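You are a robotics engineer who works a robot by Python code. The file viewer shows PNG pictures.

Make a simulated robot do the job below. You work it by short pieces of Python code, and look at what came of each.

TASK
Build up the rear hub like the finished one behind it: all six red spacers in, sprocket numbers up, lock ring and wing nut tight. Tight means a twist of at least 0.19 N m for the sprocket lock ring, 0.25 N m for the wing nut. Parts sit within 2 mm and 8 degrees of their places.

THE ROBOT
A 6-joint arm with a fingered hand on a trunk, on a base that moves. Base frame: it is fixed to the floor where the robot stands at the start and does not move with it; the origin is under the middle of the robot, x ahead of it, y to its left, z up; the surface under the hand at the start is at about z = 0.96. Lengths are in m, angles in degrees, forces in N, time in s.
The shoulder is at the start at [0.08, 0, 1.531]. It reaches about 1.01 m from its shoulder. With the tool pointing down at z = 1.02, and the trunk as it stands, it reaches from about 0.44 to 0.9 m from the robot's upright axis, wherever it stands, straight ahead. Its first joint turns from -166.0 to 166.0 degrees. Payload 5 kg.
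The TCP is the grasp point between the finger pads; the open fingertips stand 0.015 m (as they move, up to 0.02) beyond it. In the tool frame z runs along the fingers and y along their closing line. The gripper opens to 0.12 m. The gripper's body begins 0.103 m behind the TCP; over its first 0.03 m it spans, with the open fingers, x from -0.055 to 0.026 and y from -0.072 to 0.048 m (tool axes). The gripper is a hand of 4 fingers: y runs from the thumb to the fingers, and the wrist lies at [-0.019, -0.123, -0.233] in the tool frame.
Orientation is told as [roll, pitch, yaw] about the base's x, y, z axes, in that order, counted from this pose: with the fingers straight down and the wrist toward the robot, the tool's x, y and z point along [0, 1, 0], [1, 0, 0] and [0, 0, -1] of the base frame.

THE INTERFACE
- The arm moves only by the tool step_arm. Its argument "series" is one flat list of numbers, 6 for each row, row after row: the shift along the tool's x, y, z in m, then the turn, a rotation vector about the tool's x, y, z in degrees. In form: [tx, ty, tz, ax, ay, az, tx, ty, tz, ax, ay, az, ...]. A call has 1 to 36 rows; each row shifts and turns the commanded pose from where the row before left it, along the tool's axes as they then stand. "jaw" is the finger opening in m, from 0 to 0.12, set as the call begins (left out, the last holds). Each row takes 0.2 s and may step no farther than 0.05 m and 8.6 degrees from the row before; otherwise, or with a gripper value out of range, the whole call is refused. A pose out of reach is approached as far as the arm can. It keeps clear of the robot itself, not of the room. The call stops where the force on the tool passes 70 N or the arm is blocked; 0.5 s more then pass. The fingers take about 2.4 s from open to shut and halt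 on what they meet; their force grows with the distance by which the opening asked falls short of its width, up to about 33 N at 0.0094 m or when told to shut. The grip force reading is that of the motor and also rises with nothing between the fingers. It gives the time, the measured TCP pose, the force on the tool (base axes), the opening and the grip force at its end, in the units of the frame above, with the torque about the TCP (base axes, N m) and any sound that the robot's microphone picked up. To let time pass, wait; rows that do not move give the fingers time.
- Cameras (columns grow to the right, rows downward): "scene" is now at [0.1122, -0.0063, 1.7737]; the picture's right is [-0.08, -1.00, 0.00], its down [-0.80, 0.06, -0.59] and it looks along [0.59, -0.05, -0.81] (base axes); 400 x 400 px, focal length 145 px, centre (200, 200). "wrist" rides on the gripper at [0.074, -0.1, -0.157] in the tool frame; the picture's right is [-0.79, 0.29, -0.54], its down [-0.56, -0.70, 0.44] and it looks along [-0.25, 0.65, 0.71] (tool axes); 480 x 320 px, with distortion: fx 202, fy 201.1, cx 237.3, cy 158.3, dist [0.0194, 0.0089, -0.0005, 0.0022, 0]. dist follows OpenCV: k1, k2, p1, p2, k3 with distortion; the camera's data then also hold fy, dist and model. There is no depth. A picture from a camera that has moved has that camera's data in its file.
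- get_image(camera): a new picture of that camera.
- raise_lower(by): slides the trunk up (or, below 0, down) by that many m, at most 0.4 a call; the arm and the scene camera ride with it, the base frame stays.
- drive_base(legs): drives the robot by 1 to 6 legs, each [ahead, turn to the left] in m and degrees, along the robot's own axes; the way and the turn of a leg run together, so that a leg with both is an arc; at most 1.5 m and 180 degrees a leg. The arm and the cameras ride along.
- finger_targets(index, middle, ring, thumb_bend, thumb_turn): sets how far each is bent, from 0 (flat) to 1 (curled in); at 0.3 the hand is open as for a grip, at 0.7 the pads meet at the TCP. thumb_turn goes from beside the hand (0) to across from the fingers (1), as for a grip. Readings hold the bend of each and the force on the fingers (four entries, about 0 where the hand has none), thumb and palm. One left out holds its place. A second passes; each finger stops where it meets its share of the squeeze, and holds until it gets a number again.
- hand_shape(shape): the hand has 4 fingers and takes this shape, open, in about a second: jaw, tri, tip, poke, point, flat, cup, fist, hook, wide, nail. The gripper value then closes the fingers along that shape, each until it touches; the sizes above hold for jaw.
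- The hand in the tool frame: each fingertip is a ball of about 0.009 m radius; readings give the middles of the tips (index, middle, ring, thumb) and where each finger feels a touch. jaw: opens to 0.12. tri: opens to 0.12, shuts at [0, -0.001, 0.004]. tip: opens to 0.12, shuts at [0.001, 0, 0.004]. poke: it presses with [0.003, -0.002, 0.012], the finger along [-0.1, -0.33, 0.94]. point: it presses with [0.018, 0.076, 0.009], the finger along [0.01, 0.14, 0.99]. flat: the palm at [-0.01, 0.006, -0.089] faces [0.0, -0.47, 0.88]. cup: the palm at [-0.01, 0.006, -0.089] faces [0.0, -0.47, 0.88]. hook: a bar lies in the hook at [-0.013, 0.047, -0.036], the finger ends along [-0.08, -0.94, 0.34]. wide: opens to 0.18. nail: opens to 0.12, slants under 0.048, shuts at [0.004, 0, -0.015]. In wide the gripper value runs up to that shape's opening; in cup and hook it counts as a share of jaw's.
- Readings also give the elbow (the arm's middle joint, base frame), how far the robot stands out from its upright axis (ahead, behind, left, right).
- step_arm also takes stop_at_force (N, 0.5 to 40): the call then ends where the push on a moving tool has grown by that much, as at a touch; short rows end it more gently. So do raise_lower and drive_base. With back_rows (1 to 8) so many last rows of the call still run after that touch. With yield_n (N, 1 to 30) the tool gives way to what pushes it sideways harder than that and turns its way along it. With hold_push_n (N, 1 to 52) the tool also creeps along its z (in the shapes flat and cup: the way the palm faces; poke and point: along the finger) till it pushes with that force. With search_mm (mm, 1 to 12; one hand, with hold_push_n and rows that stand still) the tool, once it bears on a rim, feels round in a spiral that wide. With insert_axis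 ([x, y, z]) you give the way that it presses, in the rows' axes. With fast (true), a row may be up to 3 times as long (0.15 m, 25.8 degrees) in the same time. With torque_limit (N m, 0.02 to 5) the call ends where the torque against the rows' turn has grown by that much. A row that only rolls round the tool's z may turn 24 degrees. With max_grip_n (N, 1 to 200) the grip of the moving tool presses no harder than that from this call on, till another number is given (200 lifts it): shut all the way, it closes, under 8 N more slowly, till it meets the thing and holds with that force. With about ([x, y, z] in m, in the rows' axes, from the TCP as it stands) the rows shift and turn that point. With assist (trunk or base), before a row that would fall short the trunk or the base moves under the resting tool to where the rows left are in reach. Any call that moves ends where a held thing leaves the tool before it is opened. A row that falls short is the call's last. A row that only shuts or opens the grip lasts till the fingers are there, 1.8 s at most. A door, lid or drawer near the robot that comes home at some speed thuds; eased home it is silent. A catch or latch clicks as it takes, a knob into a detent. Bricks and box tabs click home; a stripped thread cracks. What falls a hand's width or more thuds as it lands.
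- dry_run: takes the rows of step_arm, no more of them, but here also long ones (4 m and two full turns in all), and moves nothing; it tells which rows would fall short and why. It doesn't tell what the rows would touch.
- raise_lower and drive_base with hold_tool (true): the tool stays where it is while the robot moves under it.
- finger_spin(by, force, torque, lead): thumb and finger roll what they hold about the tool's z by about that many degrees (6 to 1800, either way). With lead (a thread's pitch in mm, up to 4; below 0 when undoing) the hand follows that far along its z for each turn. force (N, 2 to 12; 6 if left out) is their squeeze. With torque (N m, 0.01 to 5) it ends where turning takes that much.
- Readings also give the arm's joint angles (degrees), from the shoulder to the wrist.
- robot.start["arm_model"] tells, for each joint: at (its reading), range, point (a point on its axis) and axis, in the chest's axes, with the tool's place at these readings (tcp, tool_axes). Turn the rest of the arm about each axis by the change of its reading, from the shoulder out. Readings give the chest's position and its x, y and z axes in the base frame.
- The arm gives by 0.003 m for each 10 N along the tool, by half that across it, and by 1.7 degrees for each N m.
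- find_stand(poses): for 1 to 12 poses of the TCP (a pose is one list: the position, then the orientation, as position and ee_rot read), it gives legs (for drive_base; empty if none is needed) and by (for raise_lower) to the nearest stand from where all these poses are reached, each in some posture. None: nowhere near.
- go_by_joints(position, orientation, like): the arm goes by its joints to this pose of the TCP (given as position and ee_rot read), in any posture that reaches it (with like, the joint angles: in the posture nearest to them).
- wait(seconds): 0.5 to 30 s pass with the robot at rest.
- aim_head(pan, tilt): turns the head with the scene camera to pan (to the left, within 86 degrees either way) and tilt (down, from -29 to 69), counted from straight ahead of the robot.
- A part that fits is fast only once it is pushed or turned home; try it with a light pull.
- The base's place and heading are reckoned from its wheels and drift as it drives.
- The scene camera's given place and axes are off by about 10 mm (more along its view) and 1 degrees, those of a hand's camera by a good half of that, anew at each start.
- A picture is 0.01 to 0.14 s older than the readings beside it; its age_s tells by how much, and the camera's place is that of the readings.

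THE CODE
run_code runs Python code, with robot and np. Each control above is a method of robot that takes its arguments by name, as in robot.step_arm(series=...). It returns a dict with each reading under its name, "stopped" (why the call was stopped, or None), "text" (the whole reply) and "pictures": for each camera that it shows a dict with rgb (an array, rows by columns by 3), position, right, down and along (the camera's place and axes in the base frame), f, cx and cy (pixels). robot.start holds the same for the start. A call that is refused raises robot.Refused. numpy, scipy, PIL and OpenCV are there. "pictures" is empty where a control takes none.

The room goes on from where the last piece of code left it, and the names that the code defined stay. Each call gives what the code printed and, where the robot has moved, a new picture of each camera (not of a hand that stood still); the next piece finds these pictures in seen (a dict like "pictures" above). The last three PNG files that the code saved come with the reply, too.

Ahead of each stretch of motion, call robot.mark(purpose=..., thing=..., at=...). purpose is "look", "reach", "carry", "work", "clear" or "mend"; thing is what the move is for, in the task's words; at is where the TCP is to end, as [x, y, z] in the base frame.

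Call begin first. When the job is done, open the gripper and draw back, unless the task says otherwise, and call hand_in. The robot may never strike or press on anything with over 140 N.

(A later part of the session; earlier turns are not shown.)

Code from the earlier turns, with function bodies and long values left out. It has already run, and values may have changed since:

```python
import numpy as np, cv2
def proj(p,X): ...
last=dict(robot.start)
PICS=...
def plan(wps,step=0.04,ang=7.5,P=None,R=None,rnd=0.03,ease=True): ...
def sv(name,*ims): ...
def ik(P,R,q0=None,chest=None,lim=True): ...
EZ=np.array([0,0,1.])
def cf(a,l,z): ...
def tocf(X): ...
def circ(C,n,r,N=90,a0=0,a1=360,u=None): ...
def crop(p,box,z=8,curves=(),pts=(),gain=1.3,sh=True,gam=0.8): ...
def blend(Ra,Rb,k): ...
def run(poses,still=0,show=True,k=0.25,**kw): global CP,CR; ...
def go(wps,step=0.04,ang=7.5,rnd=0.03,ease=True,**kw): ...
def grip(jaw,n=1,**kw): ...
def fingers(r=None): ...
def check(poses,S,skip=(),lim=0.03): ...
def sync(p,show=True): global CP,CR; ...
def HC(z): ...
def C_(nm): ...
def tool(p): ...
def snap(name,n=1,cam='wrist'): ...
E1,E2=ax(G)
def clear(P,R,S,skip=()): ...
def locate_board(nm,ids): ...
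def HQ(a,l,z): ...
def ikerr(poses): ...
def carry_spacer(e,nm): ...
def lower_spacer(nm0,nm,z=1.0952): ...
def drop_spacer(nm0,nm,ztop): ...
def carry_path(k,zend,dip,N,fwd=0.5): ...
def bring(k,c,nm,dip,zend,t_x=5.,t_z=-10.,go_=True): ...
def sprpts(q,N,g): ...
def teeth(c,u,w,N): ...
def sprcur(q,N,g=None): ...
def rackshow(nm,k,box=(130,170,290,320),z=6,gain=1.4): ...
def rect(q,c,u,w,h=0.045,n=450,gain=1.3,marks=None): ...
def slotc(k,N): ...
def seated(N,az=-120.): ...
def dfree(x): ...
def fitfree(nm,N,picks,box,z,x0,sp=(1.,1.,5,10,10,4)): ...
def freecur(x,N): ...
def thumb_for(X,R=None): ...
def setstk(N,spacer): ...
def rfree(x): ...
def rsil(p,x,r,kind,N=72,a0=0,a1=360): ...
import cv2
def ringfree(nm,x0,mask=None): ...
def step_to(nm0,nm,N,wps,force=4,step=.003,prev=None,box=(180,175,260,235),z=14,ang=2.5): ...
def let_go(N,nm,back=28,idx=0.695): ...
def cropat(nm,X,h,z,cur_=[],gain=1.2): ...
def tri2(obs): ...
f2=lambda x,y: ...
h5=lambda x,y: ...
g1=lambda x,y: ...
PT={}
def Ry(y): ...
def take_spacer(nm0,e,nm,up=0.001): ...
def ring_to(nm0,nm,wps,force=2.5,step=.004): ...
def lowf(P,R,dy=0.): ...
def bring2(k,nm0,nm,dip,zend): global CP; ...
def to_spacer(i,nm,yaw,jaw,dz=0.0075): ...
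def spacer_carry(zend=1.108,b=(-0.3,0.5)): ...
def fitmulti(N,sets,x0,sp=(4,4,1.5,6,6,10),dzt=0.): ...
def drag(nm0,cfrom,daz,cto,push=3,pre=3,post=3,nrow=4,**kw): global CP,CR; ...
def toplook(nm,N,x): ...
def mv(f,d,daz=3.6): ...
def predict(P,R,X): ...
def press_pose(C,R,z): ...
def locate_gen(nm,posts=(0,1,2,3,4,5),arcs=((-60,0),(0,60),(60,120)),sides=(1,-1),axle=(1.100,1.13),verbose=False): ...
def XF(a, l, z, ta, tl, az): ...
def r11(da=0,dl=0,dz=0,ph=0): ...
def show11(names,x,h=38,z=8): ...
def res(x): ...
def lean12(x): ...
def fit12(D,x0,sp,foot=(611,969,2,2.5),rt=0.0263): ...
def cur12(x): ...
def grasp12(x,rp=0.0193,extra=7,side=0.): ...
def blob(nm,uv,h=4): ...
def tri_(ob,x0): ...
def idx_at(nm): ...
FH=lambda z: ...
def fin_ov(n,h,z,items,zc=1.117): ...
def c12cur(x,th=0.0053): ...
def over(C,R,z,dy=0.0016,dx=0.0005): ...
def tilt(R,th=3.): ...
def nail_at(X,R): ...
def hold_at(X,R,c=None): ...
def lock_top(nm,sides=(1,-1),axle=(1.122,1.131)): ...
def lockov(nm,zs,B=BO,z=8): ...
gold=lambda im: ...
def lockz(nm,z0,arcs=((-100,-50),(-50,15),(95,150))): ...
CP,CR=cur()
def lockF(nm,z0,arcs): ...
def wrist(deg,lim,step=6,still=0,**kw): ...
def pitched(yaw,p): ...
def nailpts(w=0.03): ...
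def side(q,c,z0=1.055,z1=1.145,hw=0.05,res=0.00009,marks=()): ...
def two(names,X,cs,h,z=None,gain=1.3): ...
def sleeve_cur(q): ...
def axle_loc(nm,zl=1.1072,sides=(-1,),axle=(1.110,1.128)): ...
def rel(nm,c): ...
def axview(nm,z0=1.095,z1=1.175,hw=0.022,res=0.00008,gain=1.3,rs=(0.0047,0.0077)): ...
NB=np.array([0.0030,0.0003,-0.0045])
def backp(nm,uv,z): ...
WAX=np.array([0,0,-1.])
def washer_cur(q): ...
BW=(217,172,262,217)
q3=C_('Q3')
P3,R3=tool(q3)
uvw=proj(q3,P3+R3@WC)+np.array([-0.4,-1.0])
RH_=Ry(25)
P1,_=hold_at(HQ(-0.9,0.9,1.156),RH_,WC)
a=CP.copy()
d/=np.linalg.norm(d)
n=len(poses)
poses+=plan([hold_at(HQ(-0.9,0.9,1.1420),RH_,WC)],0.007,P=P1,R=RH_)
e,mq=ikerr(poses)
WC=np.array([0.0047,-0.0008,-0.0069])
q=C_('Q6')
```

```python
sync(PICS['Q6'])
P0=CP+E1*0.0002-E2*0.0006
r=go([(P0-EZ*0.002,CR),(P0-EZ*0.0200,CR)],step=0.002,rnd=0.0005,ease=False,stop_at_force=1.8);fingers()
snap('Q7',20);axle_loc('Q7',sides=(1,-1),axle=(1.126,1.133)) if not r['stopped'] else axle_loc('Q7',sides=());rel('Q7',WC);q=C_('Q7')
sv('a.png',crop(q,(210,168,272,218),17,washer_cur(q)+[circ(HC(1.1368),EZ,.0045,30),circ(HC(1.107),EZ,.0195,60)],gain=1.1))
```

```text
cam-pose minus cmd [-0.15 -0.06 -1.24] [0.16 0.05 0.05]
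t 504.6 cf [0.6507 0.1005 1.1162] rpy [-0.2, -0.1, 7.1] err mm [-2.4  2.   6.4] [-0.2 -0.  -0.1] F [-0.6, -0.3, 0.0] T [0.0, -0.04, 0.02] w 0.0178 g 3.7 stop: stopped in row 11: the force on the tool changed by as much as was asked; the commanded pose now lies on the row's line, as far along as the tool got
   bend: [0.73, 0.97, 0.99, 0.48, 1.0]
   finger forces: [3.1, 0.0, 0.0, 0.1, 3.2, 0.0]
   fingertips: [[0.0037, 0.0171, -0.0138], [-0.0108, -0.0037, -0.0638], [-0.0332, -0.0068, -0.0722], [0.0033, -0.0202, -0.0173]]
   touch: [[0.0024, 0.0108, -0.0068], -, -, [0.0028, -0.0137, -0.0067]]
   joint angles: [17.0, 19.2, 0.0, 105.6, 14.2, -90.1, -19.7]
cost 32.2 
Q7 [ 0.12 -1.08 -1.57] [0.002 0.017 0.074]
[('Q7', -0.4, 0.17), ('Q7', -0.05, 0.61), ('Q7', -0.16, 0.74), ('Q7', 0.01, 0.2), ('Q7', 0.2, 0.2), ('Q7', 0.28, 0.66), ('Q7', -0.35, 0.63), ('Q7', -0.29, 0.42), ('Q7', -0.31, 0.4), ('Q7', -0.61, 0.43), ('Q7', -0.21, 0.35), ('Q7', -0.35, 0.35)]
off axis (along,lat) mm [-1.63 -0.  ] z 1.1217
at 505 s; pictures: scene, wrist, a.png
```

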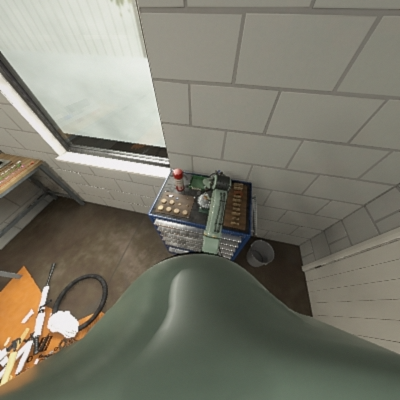

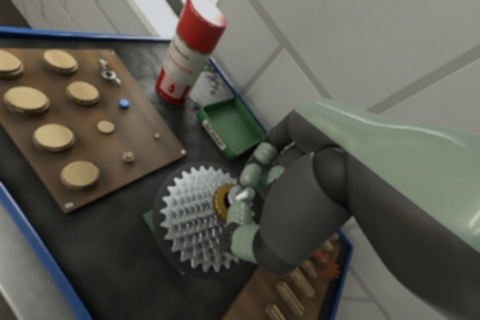

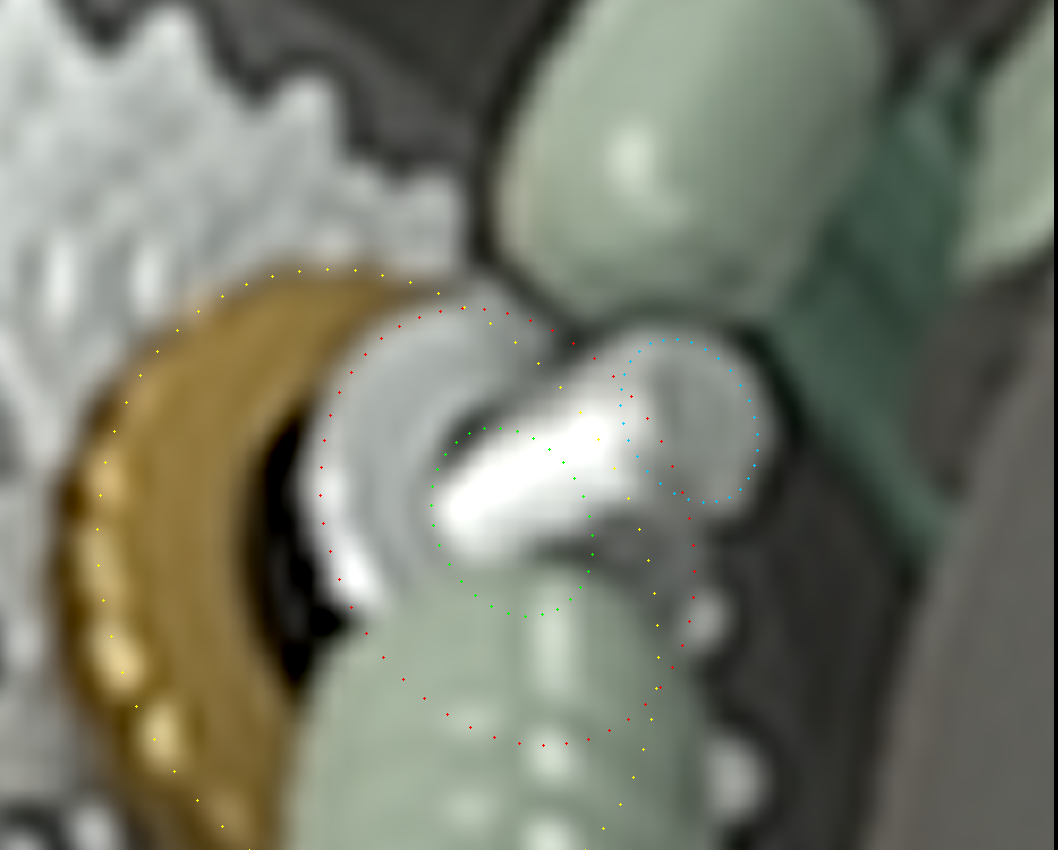

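```python
sync(PICS['Q7'])
robot.mark(purpose='clear',thing='washer',at=list(HC(1.148)))
r=run([(CP+E1*0.0008-EZ*0.0008,CR)],still=1,jaw=0.032,k=0)
r=run(plan([(np.r_[CP[:2],1.149],CR)],0.02,P=CP,R=CR,ease=False));fingers()
snap('Q8',16);axle_loc('Q8',axle=(1.124,1.131));q=C_('Q8')
c_=proj(q,HC(1.117));Bx=(int(c_[0])-28,int(c_[1])-26,int(c_[0])+28,int(c_[1])+26)
sv('a.png',np.hstack([crop(q,Bx,11,gain=1.1),crop(q,Bx,11,[circ(HC(1.1165),EZ,.0125,40),circ(HC(1.107),EZ,.0195,40)],gain=1.1)]))
WN=cf(0.695,0.3815,0.977)
cs=[circ(WN,EZ,.0095,40),circ(WN,EZ,.005,24),circ(WN-EZ*.0105,EZ,.0095,40),np.array([PT['wingL'],PT['wingR']])]
sv('b.png',two(['N5','N10','P2','I1a','O7','N1'],WN,cs,[42,48,52,32,26,22],gain=1.1))
print(tocf(PT['wingL']),tocf(PT['wingR']))
```

```text
cam-pose minus cmd [ 0.85 -1.45 -1.38] [ 0.05 -0.    0.04]
t 505.4 cf [0.6536 0.0994 1.1157] rpy [-0.2, -0.1, 7.1] err mm [ 0.8 -0.2  1.7] [-0.  0. -0.] F [1.1, 0.6, 0.5] T [0.03, -0.01, 0.03] w 0.0246 g 0.0 stop: None
t 506.4 cf [0.655  0.1018 1.15  ] rpy [-0.2, -0.1, 7.1] err mm [2.9 1.7 1. ] [-0.  0. -0.] F [-0.2, -1.1, -0.6] T [-0.01, 0.01, 0.02] w 0.0312 g 0.1 stop: None
   bend: [0.71, 0.93, 0.95, 0.48, 1.0]
   finger forces: [0.0, 0.0, 0.0, 0.0, 0.0, 0.0]
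   fingertips: [[0.0027, 0.025, -0.014], [-0.0103, -0.0034, -0.0562], [-0.0323, -0.0088, -0.0664], [0.0031, -0.0257, -0.0164]]
   joint angles: [16.8, 21.9, 0.0, 108.0, 14.1, -95.0, -18.3]
cost 34.4 
Q8 [ 0.17 -0.94 -0.13] [0.012 0.016 0.086]
[('Q8', -1.09, 0.22), ('Q8', -0.5, 0.16), ('Q8', -0.26, 0.56), ('Q8', -0.11, 0.39), ('Q8', -0.1, 0.14), ('Q8', -0.06, 0.2), ('Q8', 0.2, 0.25), ('Q8', -0.39, 0.54), ('Q8', -0.4, 0.37), ('Q8', -0.29, 0.45), ('Q8', -0.6, 0.49), ('Q8', -0.3, 0.44), ('Q8', -0.3, 0.46)]
[0.6952 0.4069 0.9828] [0.6977 0.3561 0.9848]
at 506 s; pictures: scene, wrist, a.png, b.png
```

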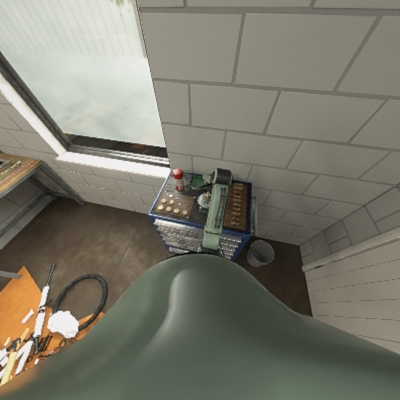

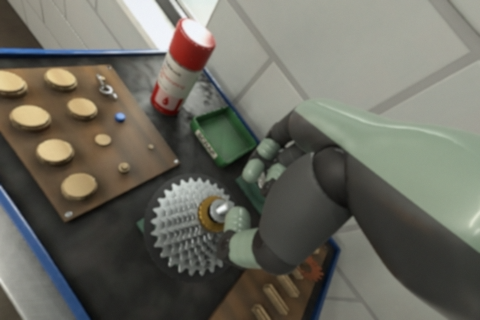

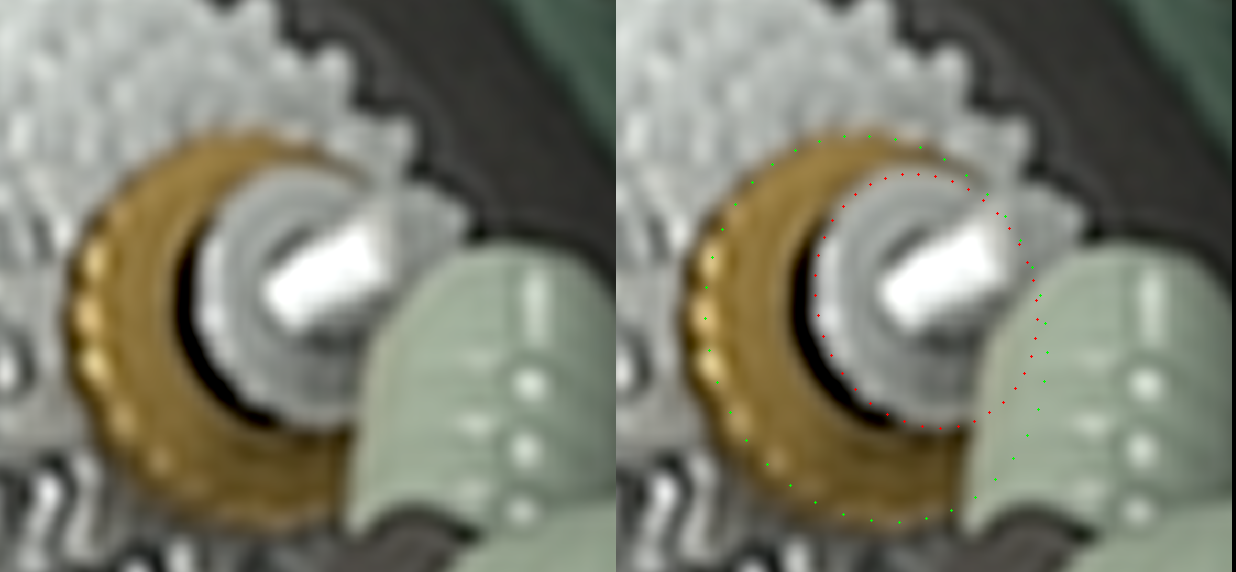

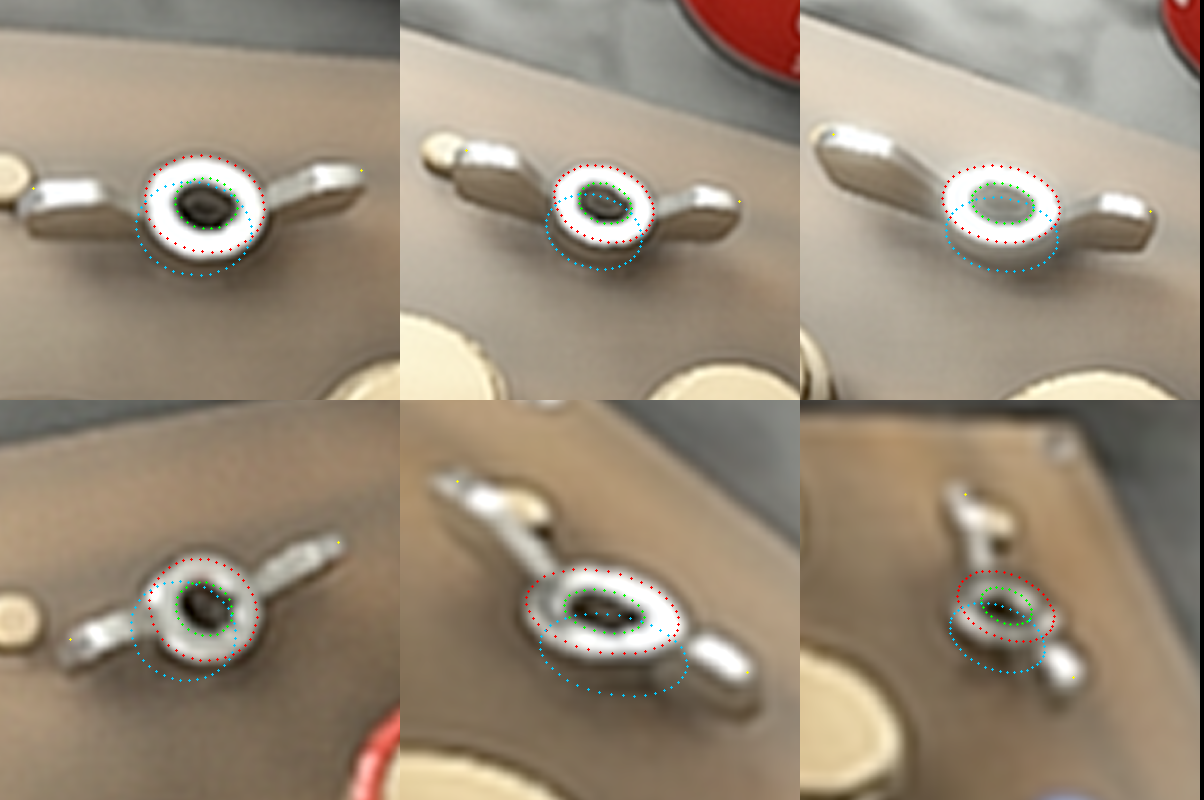

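```python
CAN=np.array([0.8535,0.085,0.955])
ims=[]
for nm in ('N5','P2','Q8'):
    q=C_(nm);cs=[circ(CAN+EZ*z,EZ,.033,60) for z in(0.003,0.06,0.12)]
    c_=proj(q,CAN+EZ*.04);ims.append(cv2.resize(crop(q,(int(c_[0])-60,int(c_[1])-60,int(c_[0])+60,int(c_[1])+60),4,cs,gain=1.1),(420,420)))
sv('a.png',np.hstack(ims))
for yaw in (-10,-4,0,5):
    Rn=Ry(yaw);Tn=np.r_[WN[:2],0.9675]-Rn@NB
    S=nailpts(0.028);X_=Tn+S[:,:3]@Rn.T;d=np.linalg.norm(X_[:,:2]-CAN[:2],axis=1)-0.033-S[:,3];d[X_[:,2]-S[:,3]>1.14]=9
    print(yaw,(d.min()*1000).round(1),d.argmin(),ik(Tn,Rn,np.array([-10,26,0,70,-31,-77,59.]))[0].round(0))
```

```text
-10 11.6 2 [-18.  36.   0.  51. -29. -63.  54.]
-4 9.6 12 [-17.  35.   0.  54. -26. -60.  46.]
0 7.1 12 [-16.  34.   0.  55. -23. -59.  41.]
5 4.5 12 [-15.  33.   0.  56. -20. -57.  34.]
at 506 s; pictures: a.png
```

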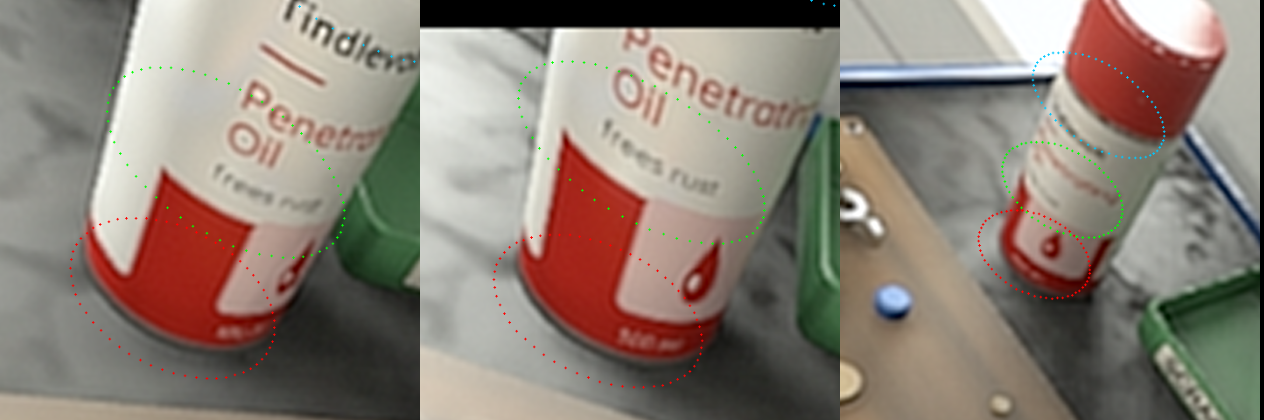

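```python
sync(PICS['Q8'])
Rn=Ry(1);NPn=np.array([0.0034,0.0002,-0.0045]);Tn=np.r_[WN[:2],0.9675]-Rn@NPn
poses=plan([(cf(0.662,0.26,1.135),Ry(8)),(Tn+EZ*0.075-E1*0.008,Rn),(Tn+EZ*0.021,Rn)],0.035,8,P=CP,R=CR,rnd=0.03)
check(poses,nailpts(0.031),skip=('board','table'));e,mq=ikerr(poses);print(e,mq)
if e<0.5 and mq<114.3:
    robot.mark(purpose='reach',thing='wing nut',at=list(Tn))
    r=run(poses,jaw=0.031);fingers()
    snap('R1',14);locate_board('R1',range(6));q=C_('R1')
    cs=[circ(WN,EZ,.0097,40),circ(WN,EZ,.005,24),circ(WN-EZ*.0105,EZ,.0097,40)]
    sv('a.png',cropat('R1',WN,45,11,cs,gain=1.0))
```

```text
cam-pose minus cmd [ 1.24  0.8  -0.15] [-0.04 -0.05  0.05]
rows 12 near: {'can': (0.003, 11), 'hub': (0.026, 0)} ik err 0.0 q end [-16.  33.   0.  60. -22. -62.  38.] max dq [5. 2. 0. 7. 5. 6. 7.]
2.5999347033135506e-11 93.75466590611525
t 509.3 cf [0.6927 0.3776 0.9851] rpy [0.4, 0.1, -16.4] err mm [-2.2  0.2  1.1] [ 0.4 -0.   0.4] F [-1.1, 0.4, -0.3] T [-0.01, -0.01, 0.02] w 0.0313 g 0.0 stop: None
   bend: [0.71, 0.93, 0.95, 0.48, 1.0]
   finger forces: [0.0, 0.0, 0.0, 0.1, 0.0, 0.1]
   fingertips: [[0.0027, 0.025, -0.014], [-0.0103, -0.0034, -0.0562], [-0.0323, -0.0088, -0.0664], [0.0029, -0.0245, -0.0156]]
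   joint angles: [-15.8, 32.6, 0.0, 61.0, -20.7, -62.7, 36.9]
R1 pose corr [-0.57 -1.24  0.18] [-0.05  0.02  0.01]
at 509 s; pictures: scene, wrist, a.png
```

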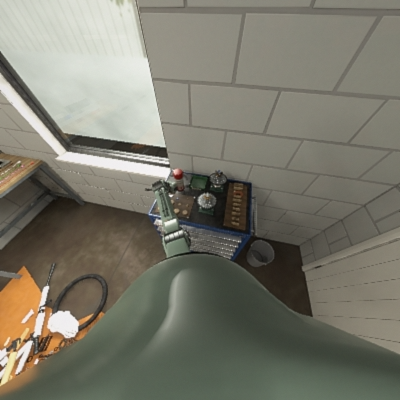

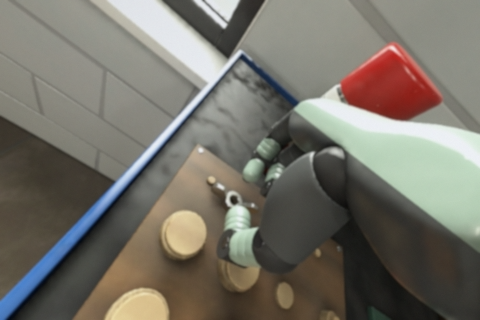

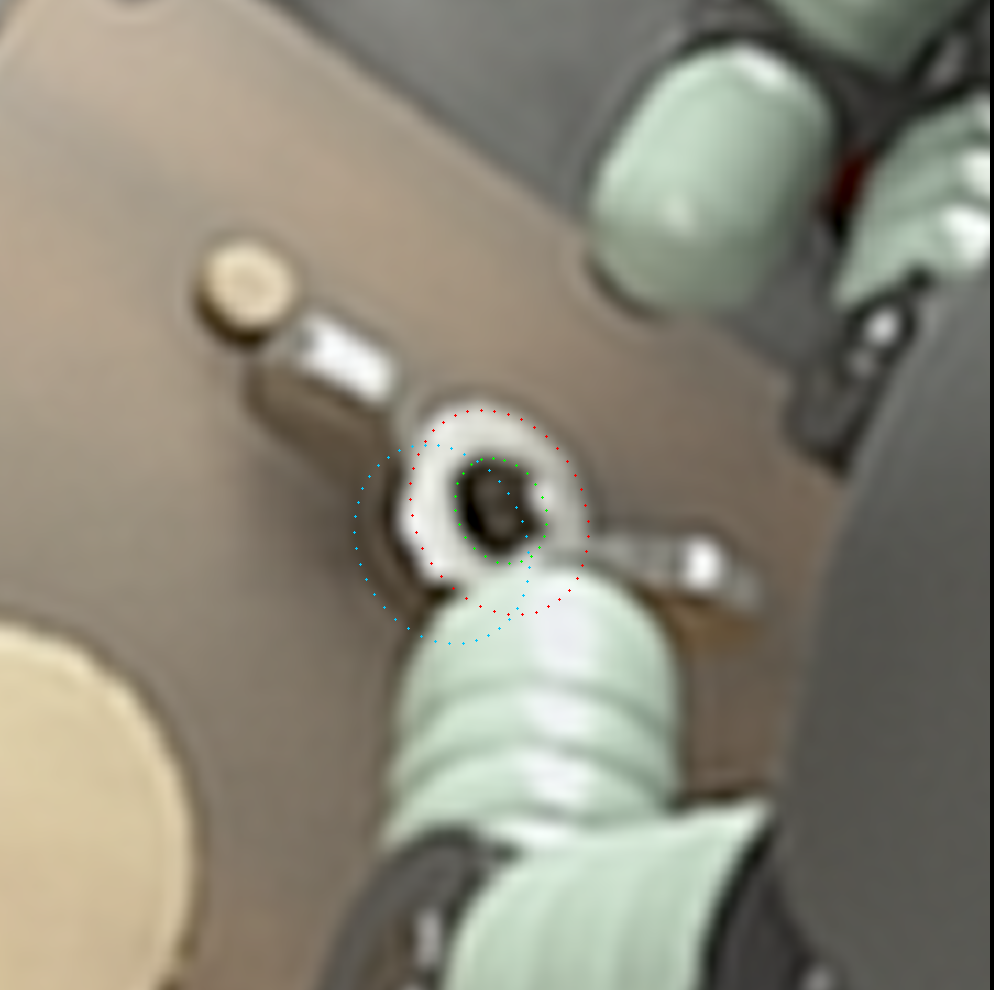

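```python
sync(PICS['R1']);WN=cf(0.6951,0.3818,0.977)
Tn=np.r_[WN[:2],0.9665]-Rn@NPn
r=go([(Tn+EZ*0.012,Rn),(Tn+EZ*0.003,Rn)],step=0.007,rnd=0.002,stop_at_force=2.5)
if not r['stopped']: r=go([(CP-EZ*0.008,CR)],step=0.002,ease=False,stop_at_force=2)
fingers()
snap('R2',14);locate_board('R2',range(6));q=C_('R2');P,R=tool(q);print('nut top in tool',(R.T@(WN-P)*1000).round(2))
cs=[circ(WN,EZ,.0097,40),circ(WN,EZ,.005,24),circ(WN-EZ*.0105,EZ,.0097,40)]
sv('a.png',cropat('R2',WN,40,12,cs,gain=1.0))
```

```text
cam-pose minus cmd [-2.51  1.32  0.9 ] [ 0.4  -0.06  0.38]
t 510.6 cf [0.6966 0.3779 0.9653] rpy [0.1, 0.0, -16.9] err mm [ 1.4 -1.   0.3] [ 0.1 -0.  -0.1] F [-0.1, -0.4, 0.1] T [0.04, -0.01, 0.03] w 0.0313 g 0.0 stop: None
t 511.9 cf [0.6951 0.3784 0.9619] rpy [0.1, -0.2, -17.0] err mm [-0.2  0.2  4.8] [ 0.  -0.2 -0.2] F [0.6, -0.2, 0.5] T [-0.04, -0.01, -0.06] w 0.0314 g 0.1 stop: stopped in row 4: the force on the tool changed by as much as was asked; the commanded pose now lies on the row's line, as far along as the tool got
   bend: [0.71, 0.93, 0.95, 0.48, 1.0]
   finger forces: [0.6, 0.0, 0.0, 0.0, 0.9, 0.0]
   fingertips: [[0.0034, 0.0249, -0.0152], [-0.0103, -0.0034, -0.0562], [-0.0323, -0.0088, -0.0664], [0.0026, -0.0258, -0.017]]
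   touch: [[0.0081, 0.0196, -0.0053], -, -, [-0.0093, -0.0534, -0.0195]]
   joint angles: [-16.0, 33.9, 0.0, 55.0, -22.6, -58.6, 39.6]
R2 pose corr [-1.16  0.51 -0.66] [0.04 0.05 0.08]
nut top in tool [  3.6   -0.14 -15.55]
at 512 s; pictures: scene, wrist, a.png
```

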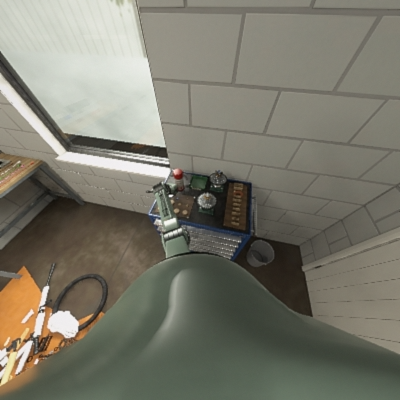

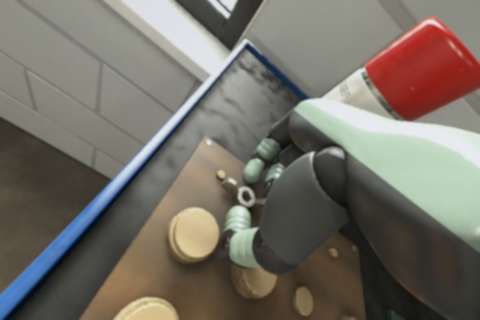

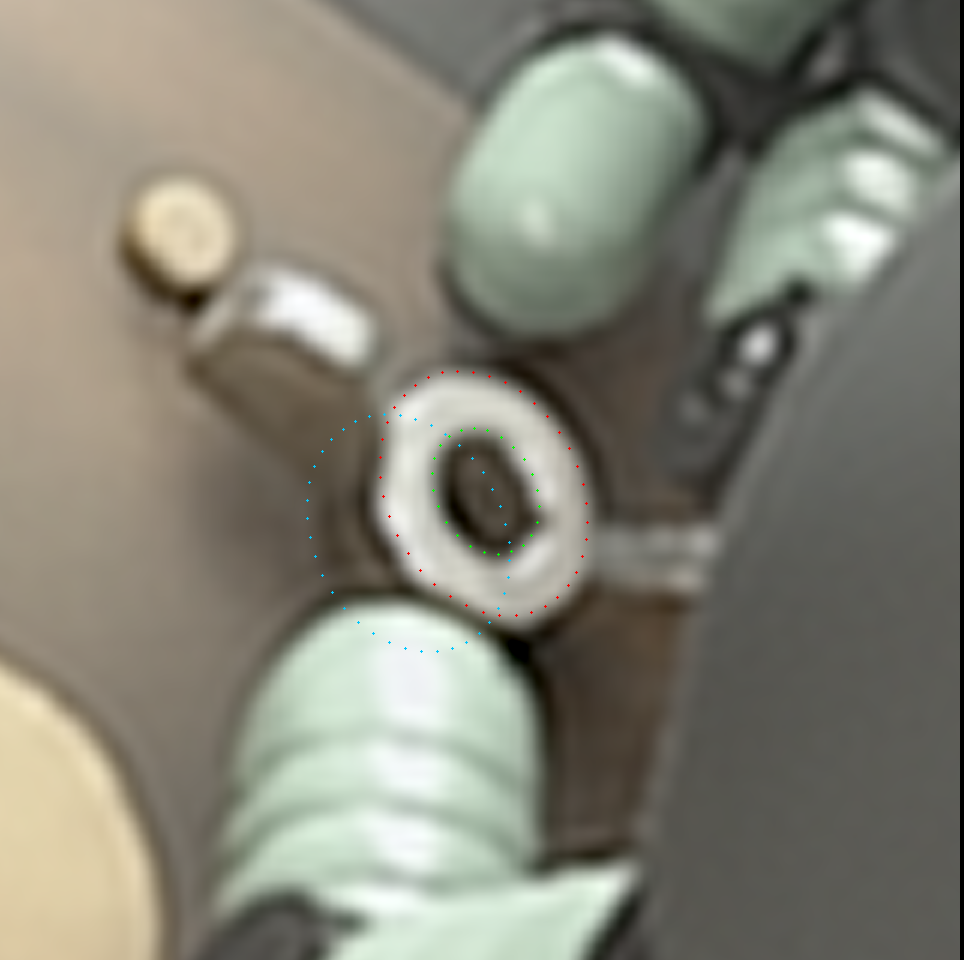

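```python
sync(PICS['R2']);NC=R.T@(WN-P);NAX=R.T@EZ
r=grip(0.0,n=6,max_grip_n=8,hold_push_n=2);fingers()
if last['finger forces'][0]>2:
    robot.mark(purpose='carry',thing='wing nut',at=list(HC(1.13)))
    r=run(plan([(CP+EZ*0.032,CR)],0.008,P=CP,R=CR,ease=False));fingers()
snap('R3',16);locate_board('R3',range(6));q=C_('R3')
def nut_cur(q):
    P,R=tool(q);t=P+R@NC;ax=R@NAX;w=R@np.array([0.998,-0.06,0]);return [circ(t,ax,.0097,40),circ(t,ax,.005,24),circ(t-ax*.0105,ax,.0097,40),np.array([t+ax*.0072+w*s for s in np.linspace(.016,.025,6)])]
BNn=(210,165,275,220)
sv('a.png',np.hstack([crop(q,BNn,9.5,nut_cur(q),gain=1.0),crop(C_('R2'),BNn,9.5,nut_cur(C_('R2')),gain=1.0)]))
```

```text
cam-pose minus cmd [ 0.11 -0.25 -0.46] [ 0.08  0.3  -0.04]
t 515.0 cf [0.6957 0.3791 0.9618] rpy [0.1, 0.0, -16.9] err mm [0.7 0.7 0.4] [-0.  -0.1  0.1] F [-0.1, 0.1, 1.5] T [-0.04, -0.01, -0.01] w 0.0122 g 8.3 stop: None
   bend: [0.74, 1.0, 1.0, 0.48, 1.0]
   finger forces: [6.9, 0.0, 0.0, 0.0, 6.8, 0.1]
   fingertips: [[0.0052, 0.0137, -0.0152], [-0.0107, -0.0032, -0.069], [-0.033, -0.0048, -0.0776], [0.0034, -0.0188, -0.0177]]
   touch: [[0.0026, 0.0064, -0.0136], -, -, [0.0021, -0.0103, -0.0159]]
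   joint angles: [-15.9, 33.8, 0.0, 55.1, -22.5, -58.5, 39.5]
t 516.3 cf [0.6946 0.3782 0.9937] rpy [0.0, 0.1, -16.9] err mm [-1.3 -0.5 -0.1] [-0.1  0.1  0. ] F [-0.2, 0.0, -0.7] T [0.0, -0.07, -0.01] w 0.0119 g 7.6 stop: None
   bend: [0.74, 1.0, 1.0, 0.48, 1.0]
   finger forces: [6.3, 0.1, 0.1, 0.0, 6.4, 0.1]
   fingertips: [[0.0052, 0.0147, -0.0139], [-0.0107, -0.0032, -0.069], [-0.033, -0.0048, -0.0776], [0.0034, -0.0188, -0.0177]]
   touch: [[0.0028, 0.0073, -0.0142], -, -, [0.0021, -0.0118, -0.0157]]
   joint angles: [-15.9, 33.1, 0.0, 61.5, -21.3, -63.9, 37.0]
R3 pose corr [-1.21  0.24 -1.04] [0.04 0.06 0.05]
at 516 s; pictures: scene, wrist, a.png
```

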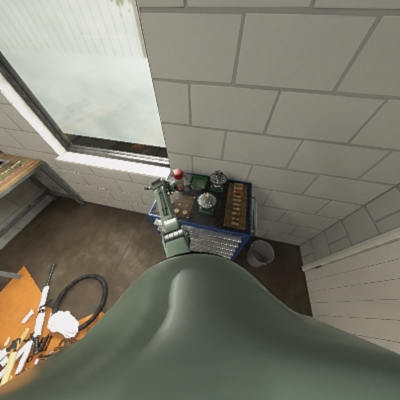

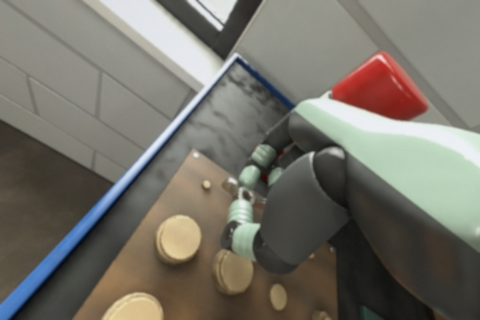

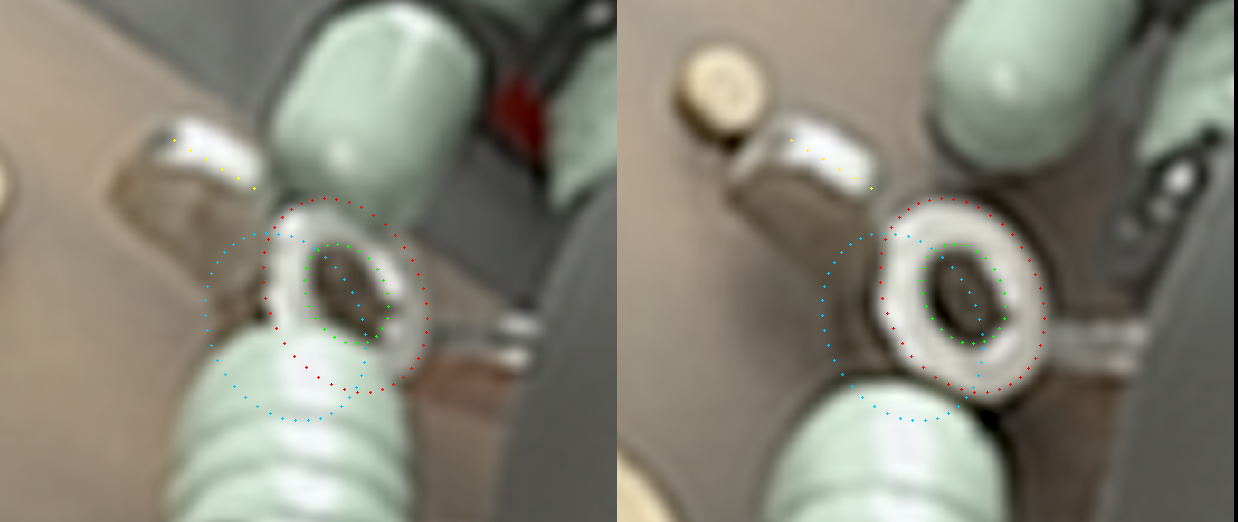

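```python
print(last['text'])
print(list(PICS.keys())[-40:])
from PIL import Image
Image.fromarray(cv2.resize(PICS['R3']['rgb'],None,fx=2.5,fy=2.5,interpolation=cv2.INTER_CUBIC)).save('a.png')
s=robot.get_image(camera='scene')['pictures']['scene']
Image.fromarray(cv2.resize(s['rgb'][100:280,100:280],None,fx=5,fy=5,interpolation=cv2.INTER_CUBIC)).save('b.png')
```

```text
clock: 516.3
position: [0.777, 0.1477, 0.9937]
ee_rot: [0.0, 0.1, -16.9]
ft_force: [-0.2, 0.0, -0.7]
ft_torque: [0.0, -0.07, -0.01]
width: 0.0119
gripper_force: 7.6
shape: nail
bend: [0.74, 1.0, 1.0, 0.48, 1.0]
finger forces: [6.3, 0.1, 0.1, 0.0, 6.4, 0.1]
fingertips: [[0.0052, 0.0147, -0.0139], [-0.0107, -0.0032, -0.069], [-0.033, -0.0048, -0.0776], [0.0034, -0.0188, -0.0177]]
touch: [[0.0028, 0.0073, -0.0142], -, -, [0.0021, -0.0118, -0.0157]]
joint angles: [-15.9, 33.1, 0.0, 61.5, -21.3, -63.9, 37.0]
elbow: [0.3243, 0.07, 1.2367]
joints allow a turn about the tool's z of: [40.0, -80.0]
trunk travel left (down, up): [-0.837, 0.003]
robot x, y, heading: [0.0015, -0.0032, 0.1]
stands out: [0.845, 0.296, 0.338, 0.338]
chest position: [0.0001, 0.0005, 1.5578]
chest axes: [[1.0, 0.0, 0.0], [0.0, 1.0, 0.0], [0.0, 0.0, 1.0]]
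head pan, tilt: [-4.4, 53.8]
['M7', 'M8', 'N1', 'N2', 'N3', 'N4', 'N5', 'N6', 'N7', 'N8', 'N9', 'N10', 'N11', 'O1', 'O2', 'O3', 'O4', 'O5', 'O6', 'O7', 'O8', 'P1', 'P2', 'P3', 'P4', 'P5', 'P6', 'P7', 'P8', 'Q1', 'Q2', 'Q3', 'Q4', 'Q5', 'Q6', 'Q7', 'Q8', 'R1', 'R2', 'R3']
at 516 s; pictures: a.png, b.png
```

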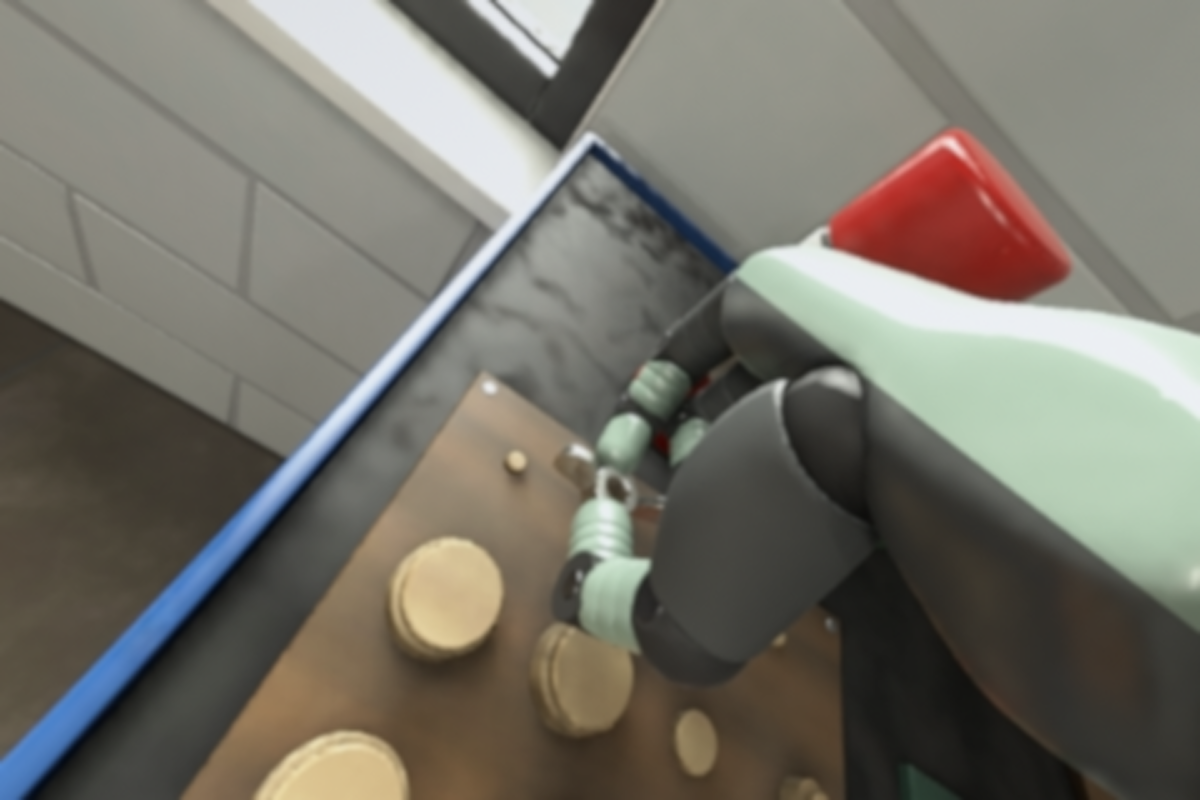

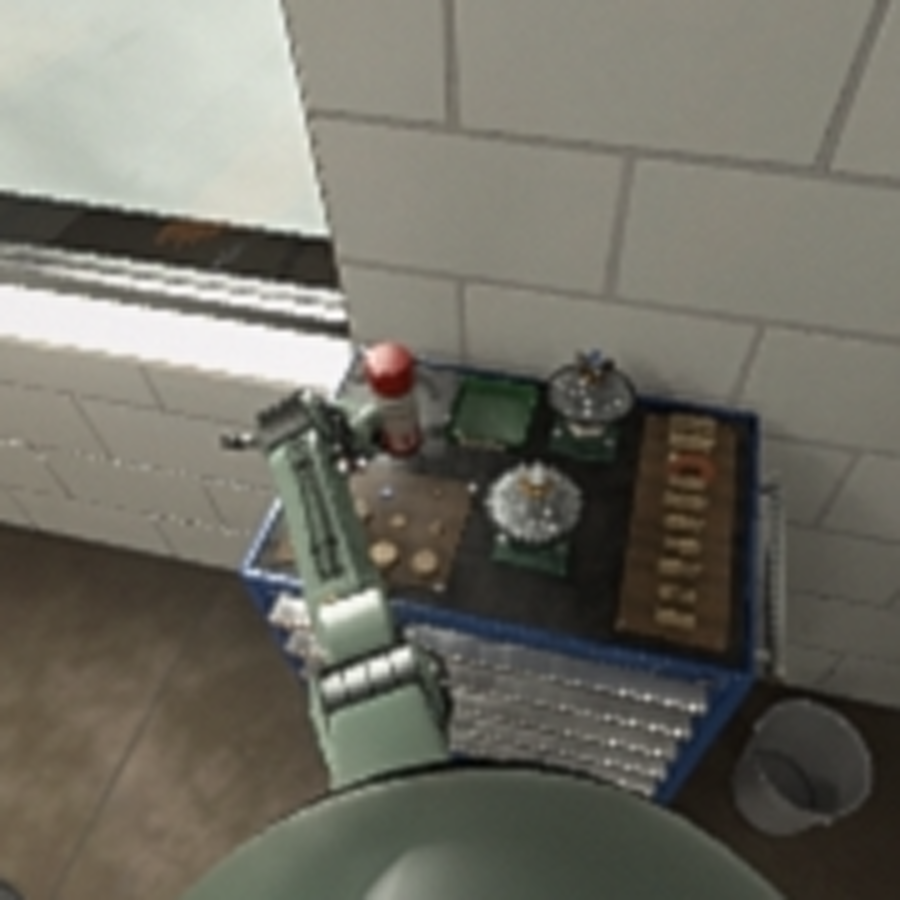

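```python
sync(PICS['R3'])
NBt=NC-NAX*0.0105   # nut bottom centre in tool
print(NC,NAX,NBt)
Rh=Ry(28)
Pe,_=hold_at(HQ(-0.9,0.9,1.1415),Rh,NBt)
print(tocf(Pe),tocf(CP))
wps=[(cf(0.685,0.365,1.06),Ry(3)),(cf(0.662,0.29,1.135),Ry(12)),(cf(0.650,0.17,1.162),Ry(24)),(Pe+[0,0,0.018],Rh),(Pe,Rh)]
poses=plan(wps,0.035,7,CP,CR,rnd=0.015)
check(poses,nailpts(0.014),lim=0.05)
print(ikerr(poses))
for P,R in poses: print(tocf(P+R@NBt))
```

```text
cam-pose minus cmd [-1.65 -1.12 -0.24] [ 0.04  0.08 -0.09]
[ 0.0036 -0.0001 -0.0156] [ 0.0015 -0.0019 -1.    ] [ 0.0036 -0.0001 -0.0051]
[0.6518 0.1011 1.1364] [0.6942 0.3773 0.9935]
rows 13 near: {'can': (0.006, 0), 'hub': (0.013, 12), 'board': (0.017, 0), 'stack': (0.033, 12)} ik err 0.0 q end [ 18.  21.   0. 106.  16. -94. -22.] max dq [4. 2. 0. 7. 4. 5. 6.]
(np.float64(1.6415898615564874e-11), np.float64(95.928622940428))
[0.6914 0.3774 1.0175]
[0.687  0.3715 1.049 ]
[0.6813 0.3577 1.076 ]
[0.6743 0.3353 1.0983]
[0.6672 0.313  1.1206]
[0.661  0.2888 1.1398]
[0.6574 0.258  1.148 ]
[0.6541 0.2266 1.1551]
[0.6507 0.1951 1.1621]
[0.6487 0.1634 1.1657]
[0.6494 0.1313 1.1625]
[0.65   0.1057 1.1531]
[0.65   0.1042 1.1415]
at 516 s; pictures: none, as the robot has not moved
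```

```python
S=nailpts(0.014)
print(clear(CP,CR,S))
wps=[(cf(0.672,0.362,1.055),Ry(3)),(cf(0.650,0.29,1.135),Ry(12)),(cf(0.646,0.17,1.162),Ry(24)),(Pe+[0,0,0.02],Rh),(Pe,Rh)]
poses=plan(wps,0.035,7,CP,CR,rnd=0.012)
for P,R in poses: print(tocf(P+R@NBt),{k:round(float(v),3) for k,v in clear(P,R,S).items() if v<0.05})
```

```text
{'table': np.float64(0.03300710065318819), 'wall': np.float64(0.2505642557274783), 'fin': np.float64(0.22279138302662238), 'can': np.float64(0.0038641968660784974), 'hub': np.float64(0.19976146439900627), 'board': np.float64(-0.0019928993468118408), 's7': np.float64(0.39768135181942826), 'stack': np.float64(0.15753256294464762)}
[0.6876 0.3764 1.0164] {'can': 0.01, 'board': 0.016}
[0.6768 0.369  1.0461] {'can': 0.021, 'board': 0.046}
[0.6681 0.3543 1.0726] {'can': 0.029}
[0.6615 0.333  1.0963] {'can': 0.036}
[0.6548 0.3117 1.1199] {'can': 0.05}
[0.6492 0.2884 1.1404] {}
[0.6477 0.2571 1.1482] {}
[0.6465 0.2254 1.1553] {}
[0.6452 0.1937 1.1625] {}
[0.6454 0.1618 1.1661] {}
[0.648  0.1295 1.1635] {'hub': 0.037}
[0.6499 0.105  1.1538] {'hub': 0.024, 'stack': 0.045}
[0.65   0.1042 1.1415] {'hub': 0.013, 'stack': 0.033}
at 516 s; pictures: none, as the robot has not moved
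```

```python
robot.mark(purpose='carry',thing='wing nut',at=[float(x) for x in Pe])
run(poses,k=0,max_grip_n=8);fingers()
snap('R4');axle_loc('R4');o,z=rel('R4',NBt)
q=C_('R4');P,R=tool(q)
sv('a.png',cropat('R4',P+R@NC,45,9,[]),cropat('R4',P+R@NC,45,9,nut_cur(q)+[circ(HC(1.137),EZ,.0047,30)]))
sv('b.png',axview('R4',1.10,1.17,hw=0.03,rs=(0.0047,0.0097)))
```

```text
t 519.3 cf [0.6518 0.1023 1.1383] rpy [-0.1, 0.4, 9.9] err mm [0.4 1.1 1.9] [-0.2  0.4 -0.3] F [1.2, -0.2, -1.3] T [0.02, 0.0, 0.02] w 0.0119 g 8.0 stop: None
   bend: [0.74, 1.0, 1.0, 0.48, 1.0]
   finger forces: [6.1, 0.0, 0.1, 0.1, 6.1, 0.0]
   fingertips: [[0.0051, 0.0128, -0.016], [-0.0107, -0.0032, -0.069], [-0.033, -0.0048, -0.0776], [0.0036, -0.0186, -0.0171]]
   touch: [[0.0047, 0.0067, -0.0137], -, -, [0.0033, -0.0109, -0.0162]]
   joint angles: [17.3, 21.5, 0.0, 106.6, 15.8, -94.4, -21.2]
cost 36.3 
R4 [-0.36 -0.41 -0.44] [0.031 0.03  0.068]
[('R4', -1.1, 0.25), ('R4', -0.4, 0.25), ('R4', -0.2, 0.63), ('R4', -0.0, 0.69), ('R4', -0.1, 0.12), ('R4', -0.1, 0.21), ('R4', 0.1, 0.33), ('R4', -0.25, 0.6), ('R4', -0.31, 0.38), ('R4', -0.3, 0.31), ('R4', -0.41, 0.49), ('R4', -0.2, 0.35), ('R4', -0.4, 0.38)]
off axis (along,lat) mm [-0.68  2.03] z 1.1424
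right in view = [-0.17 -0.99] toward camera = [-0.99  0.17]
at 519 s; pictures: scene, wrist, a.png, b.png
```

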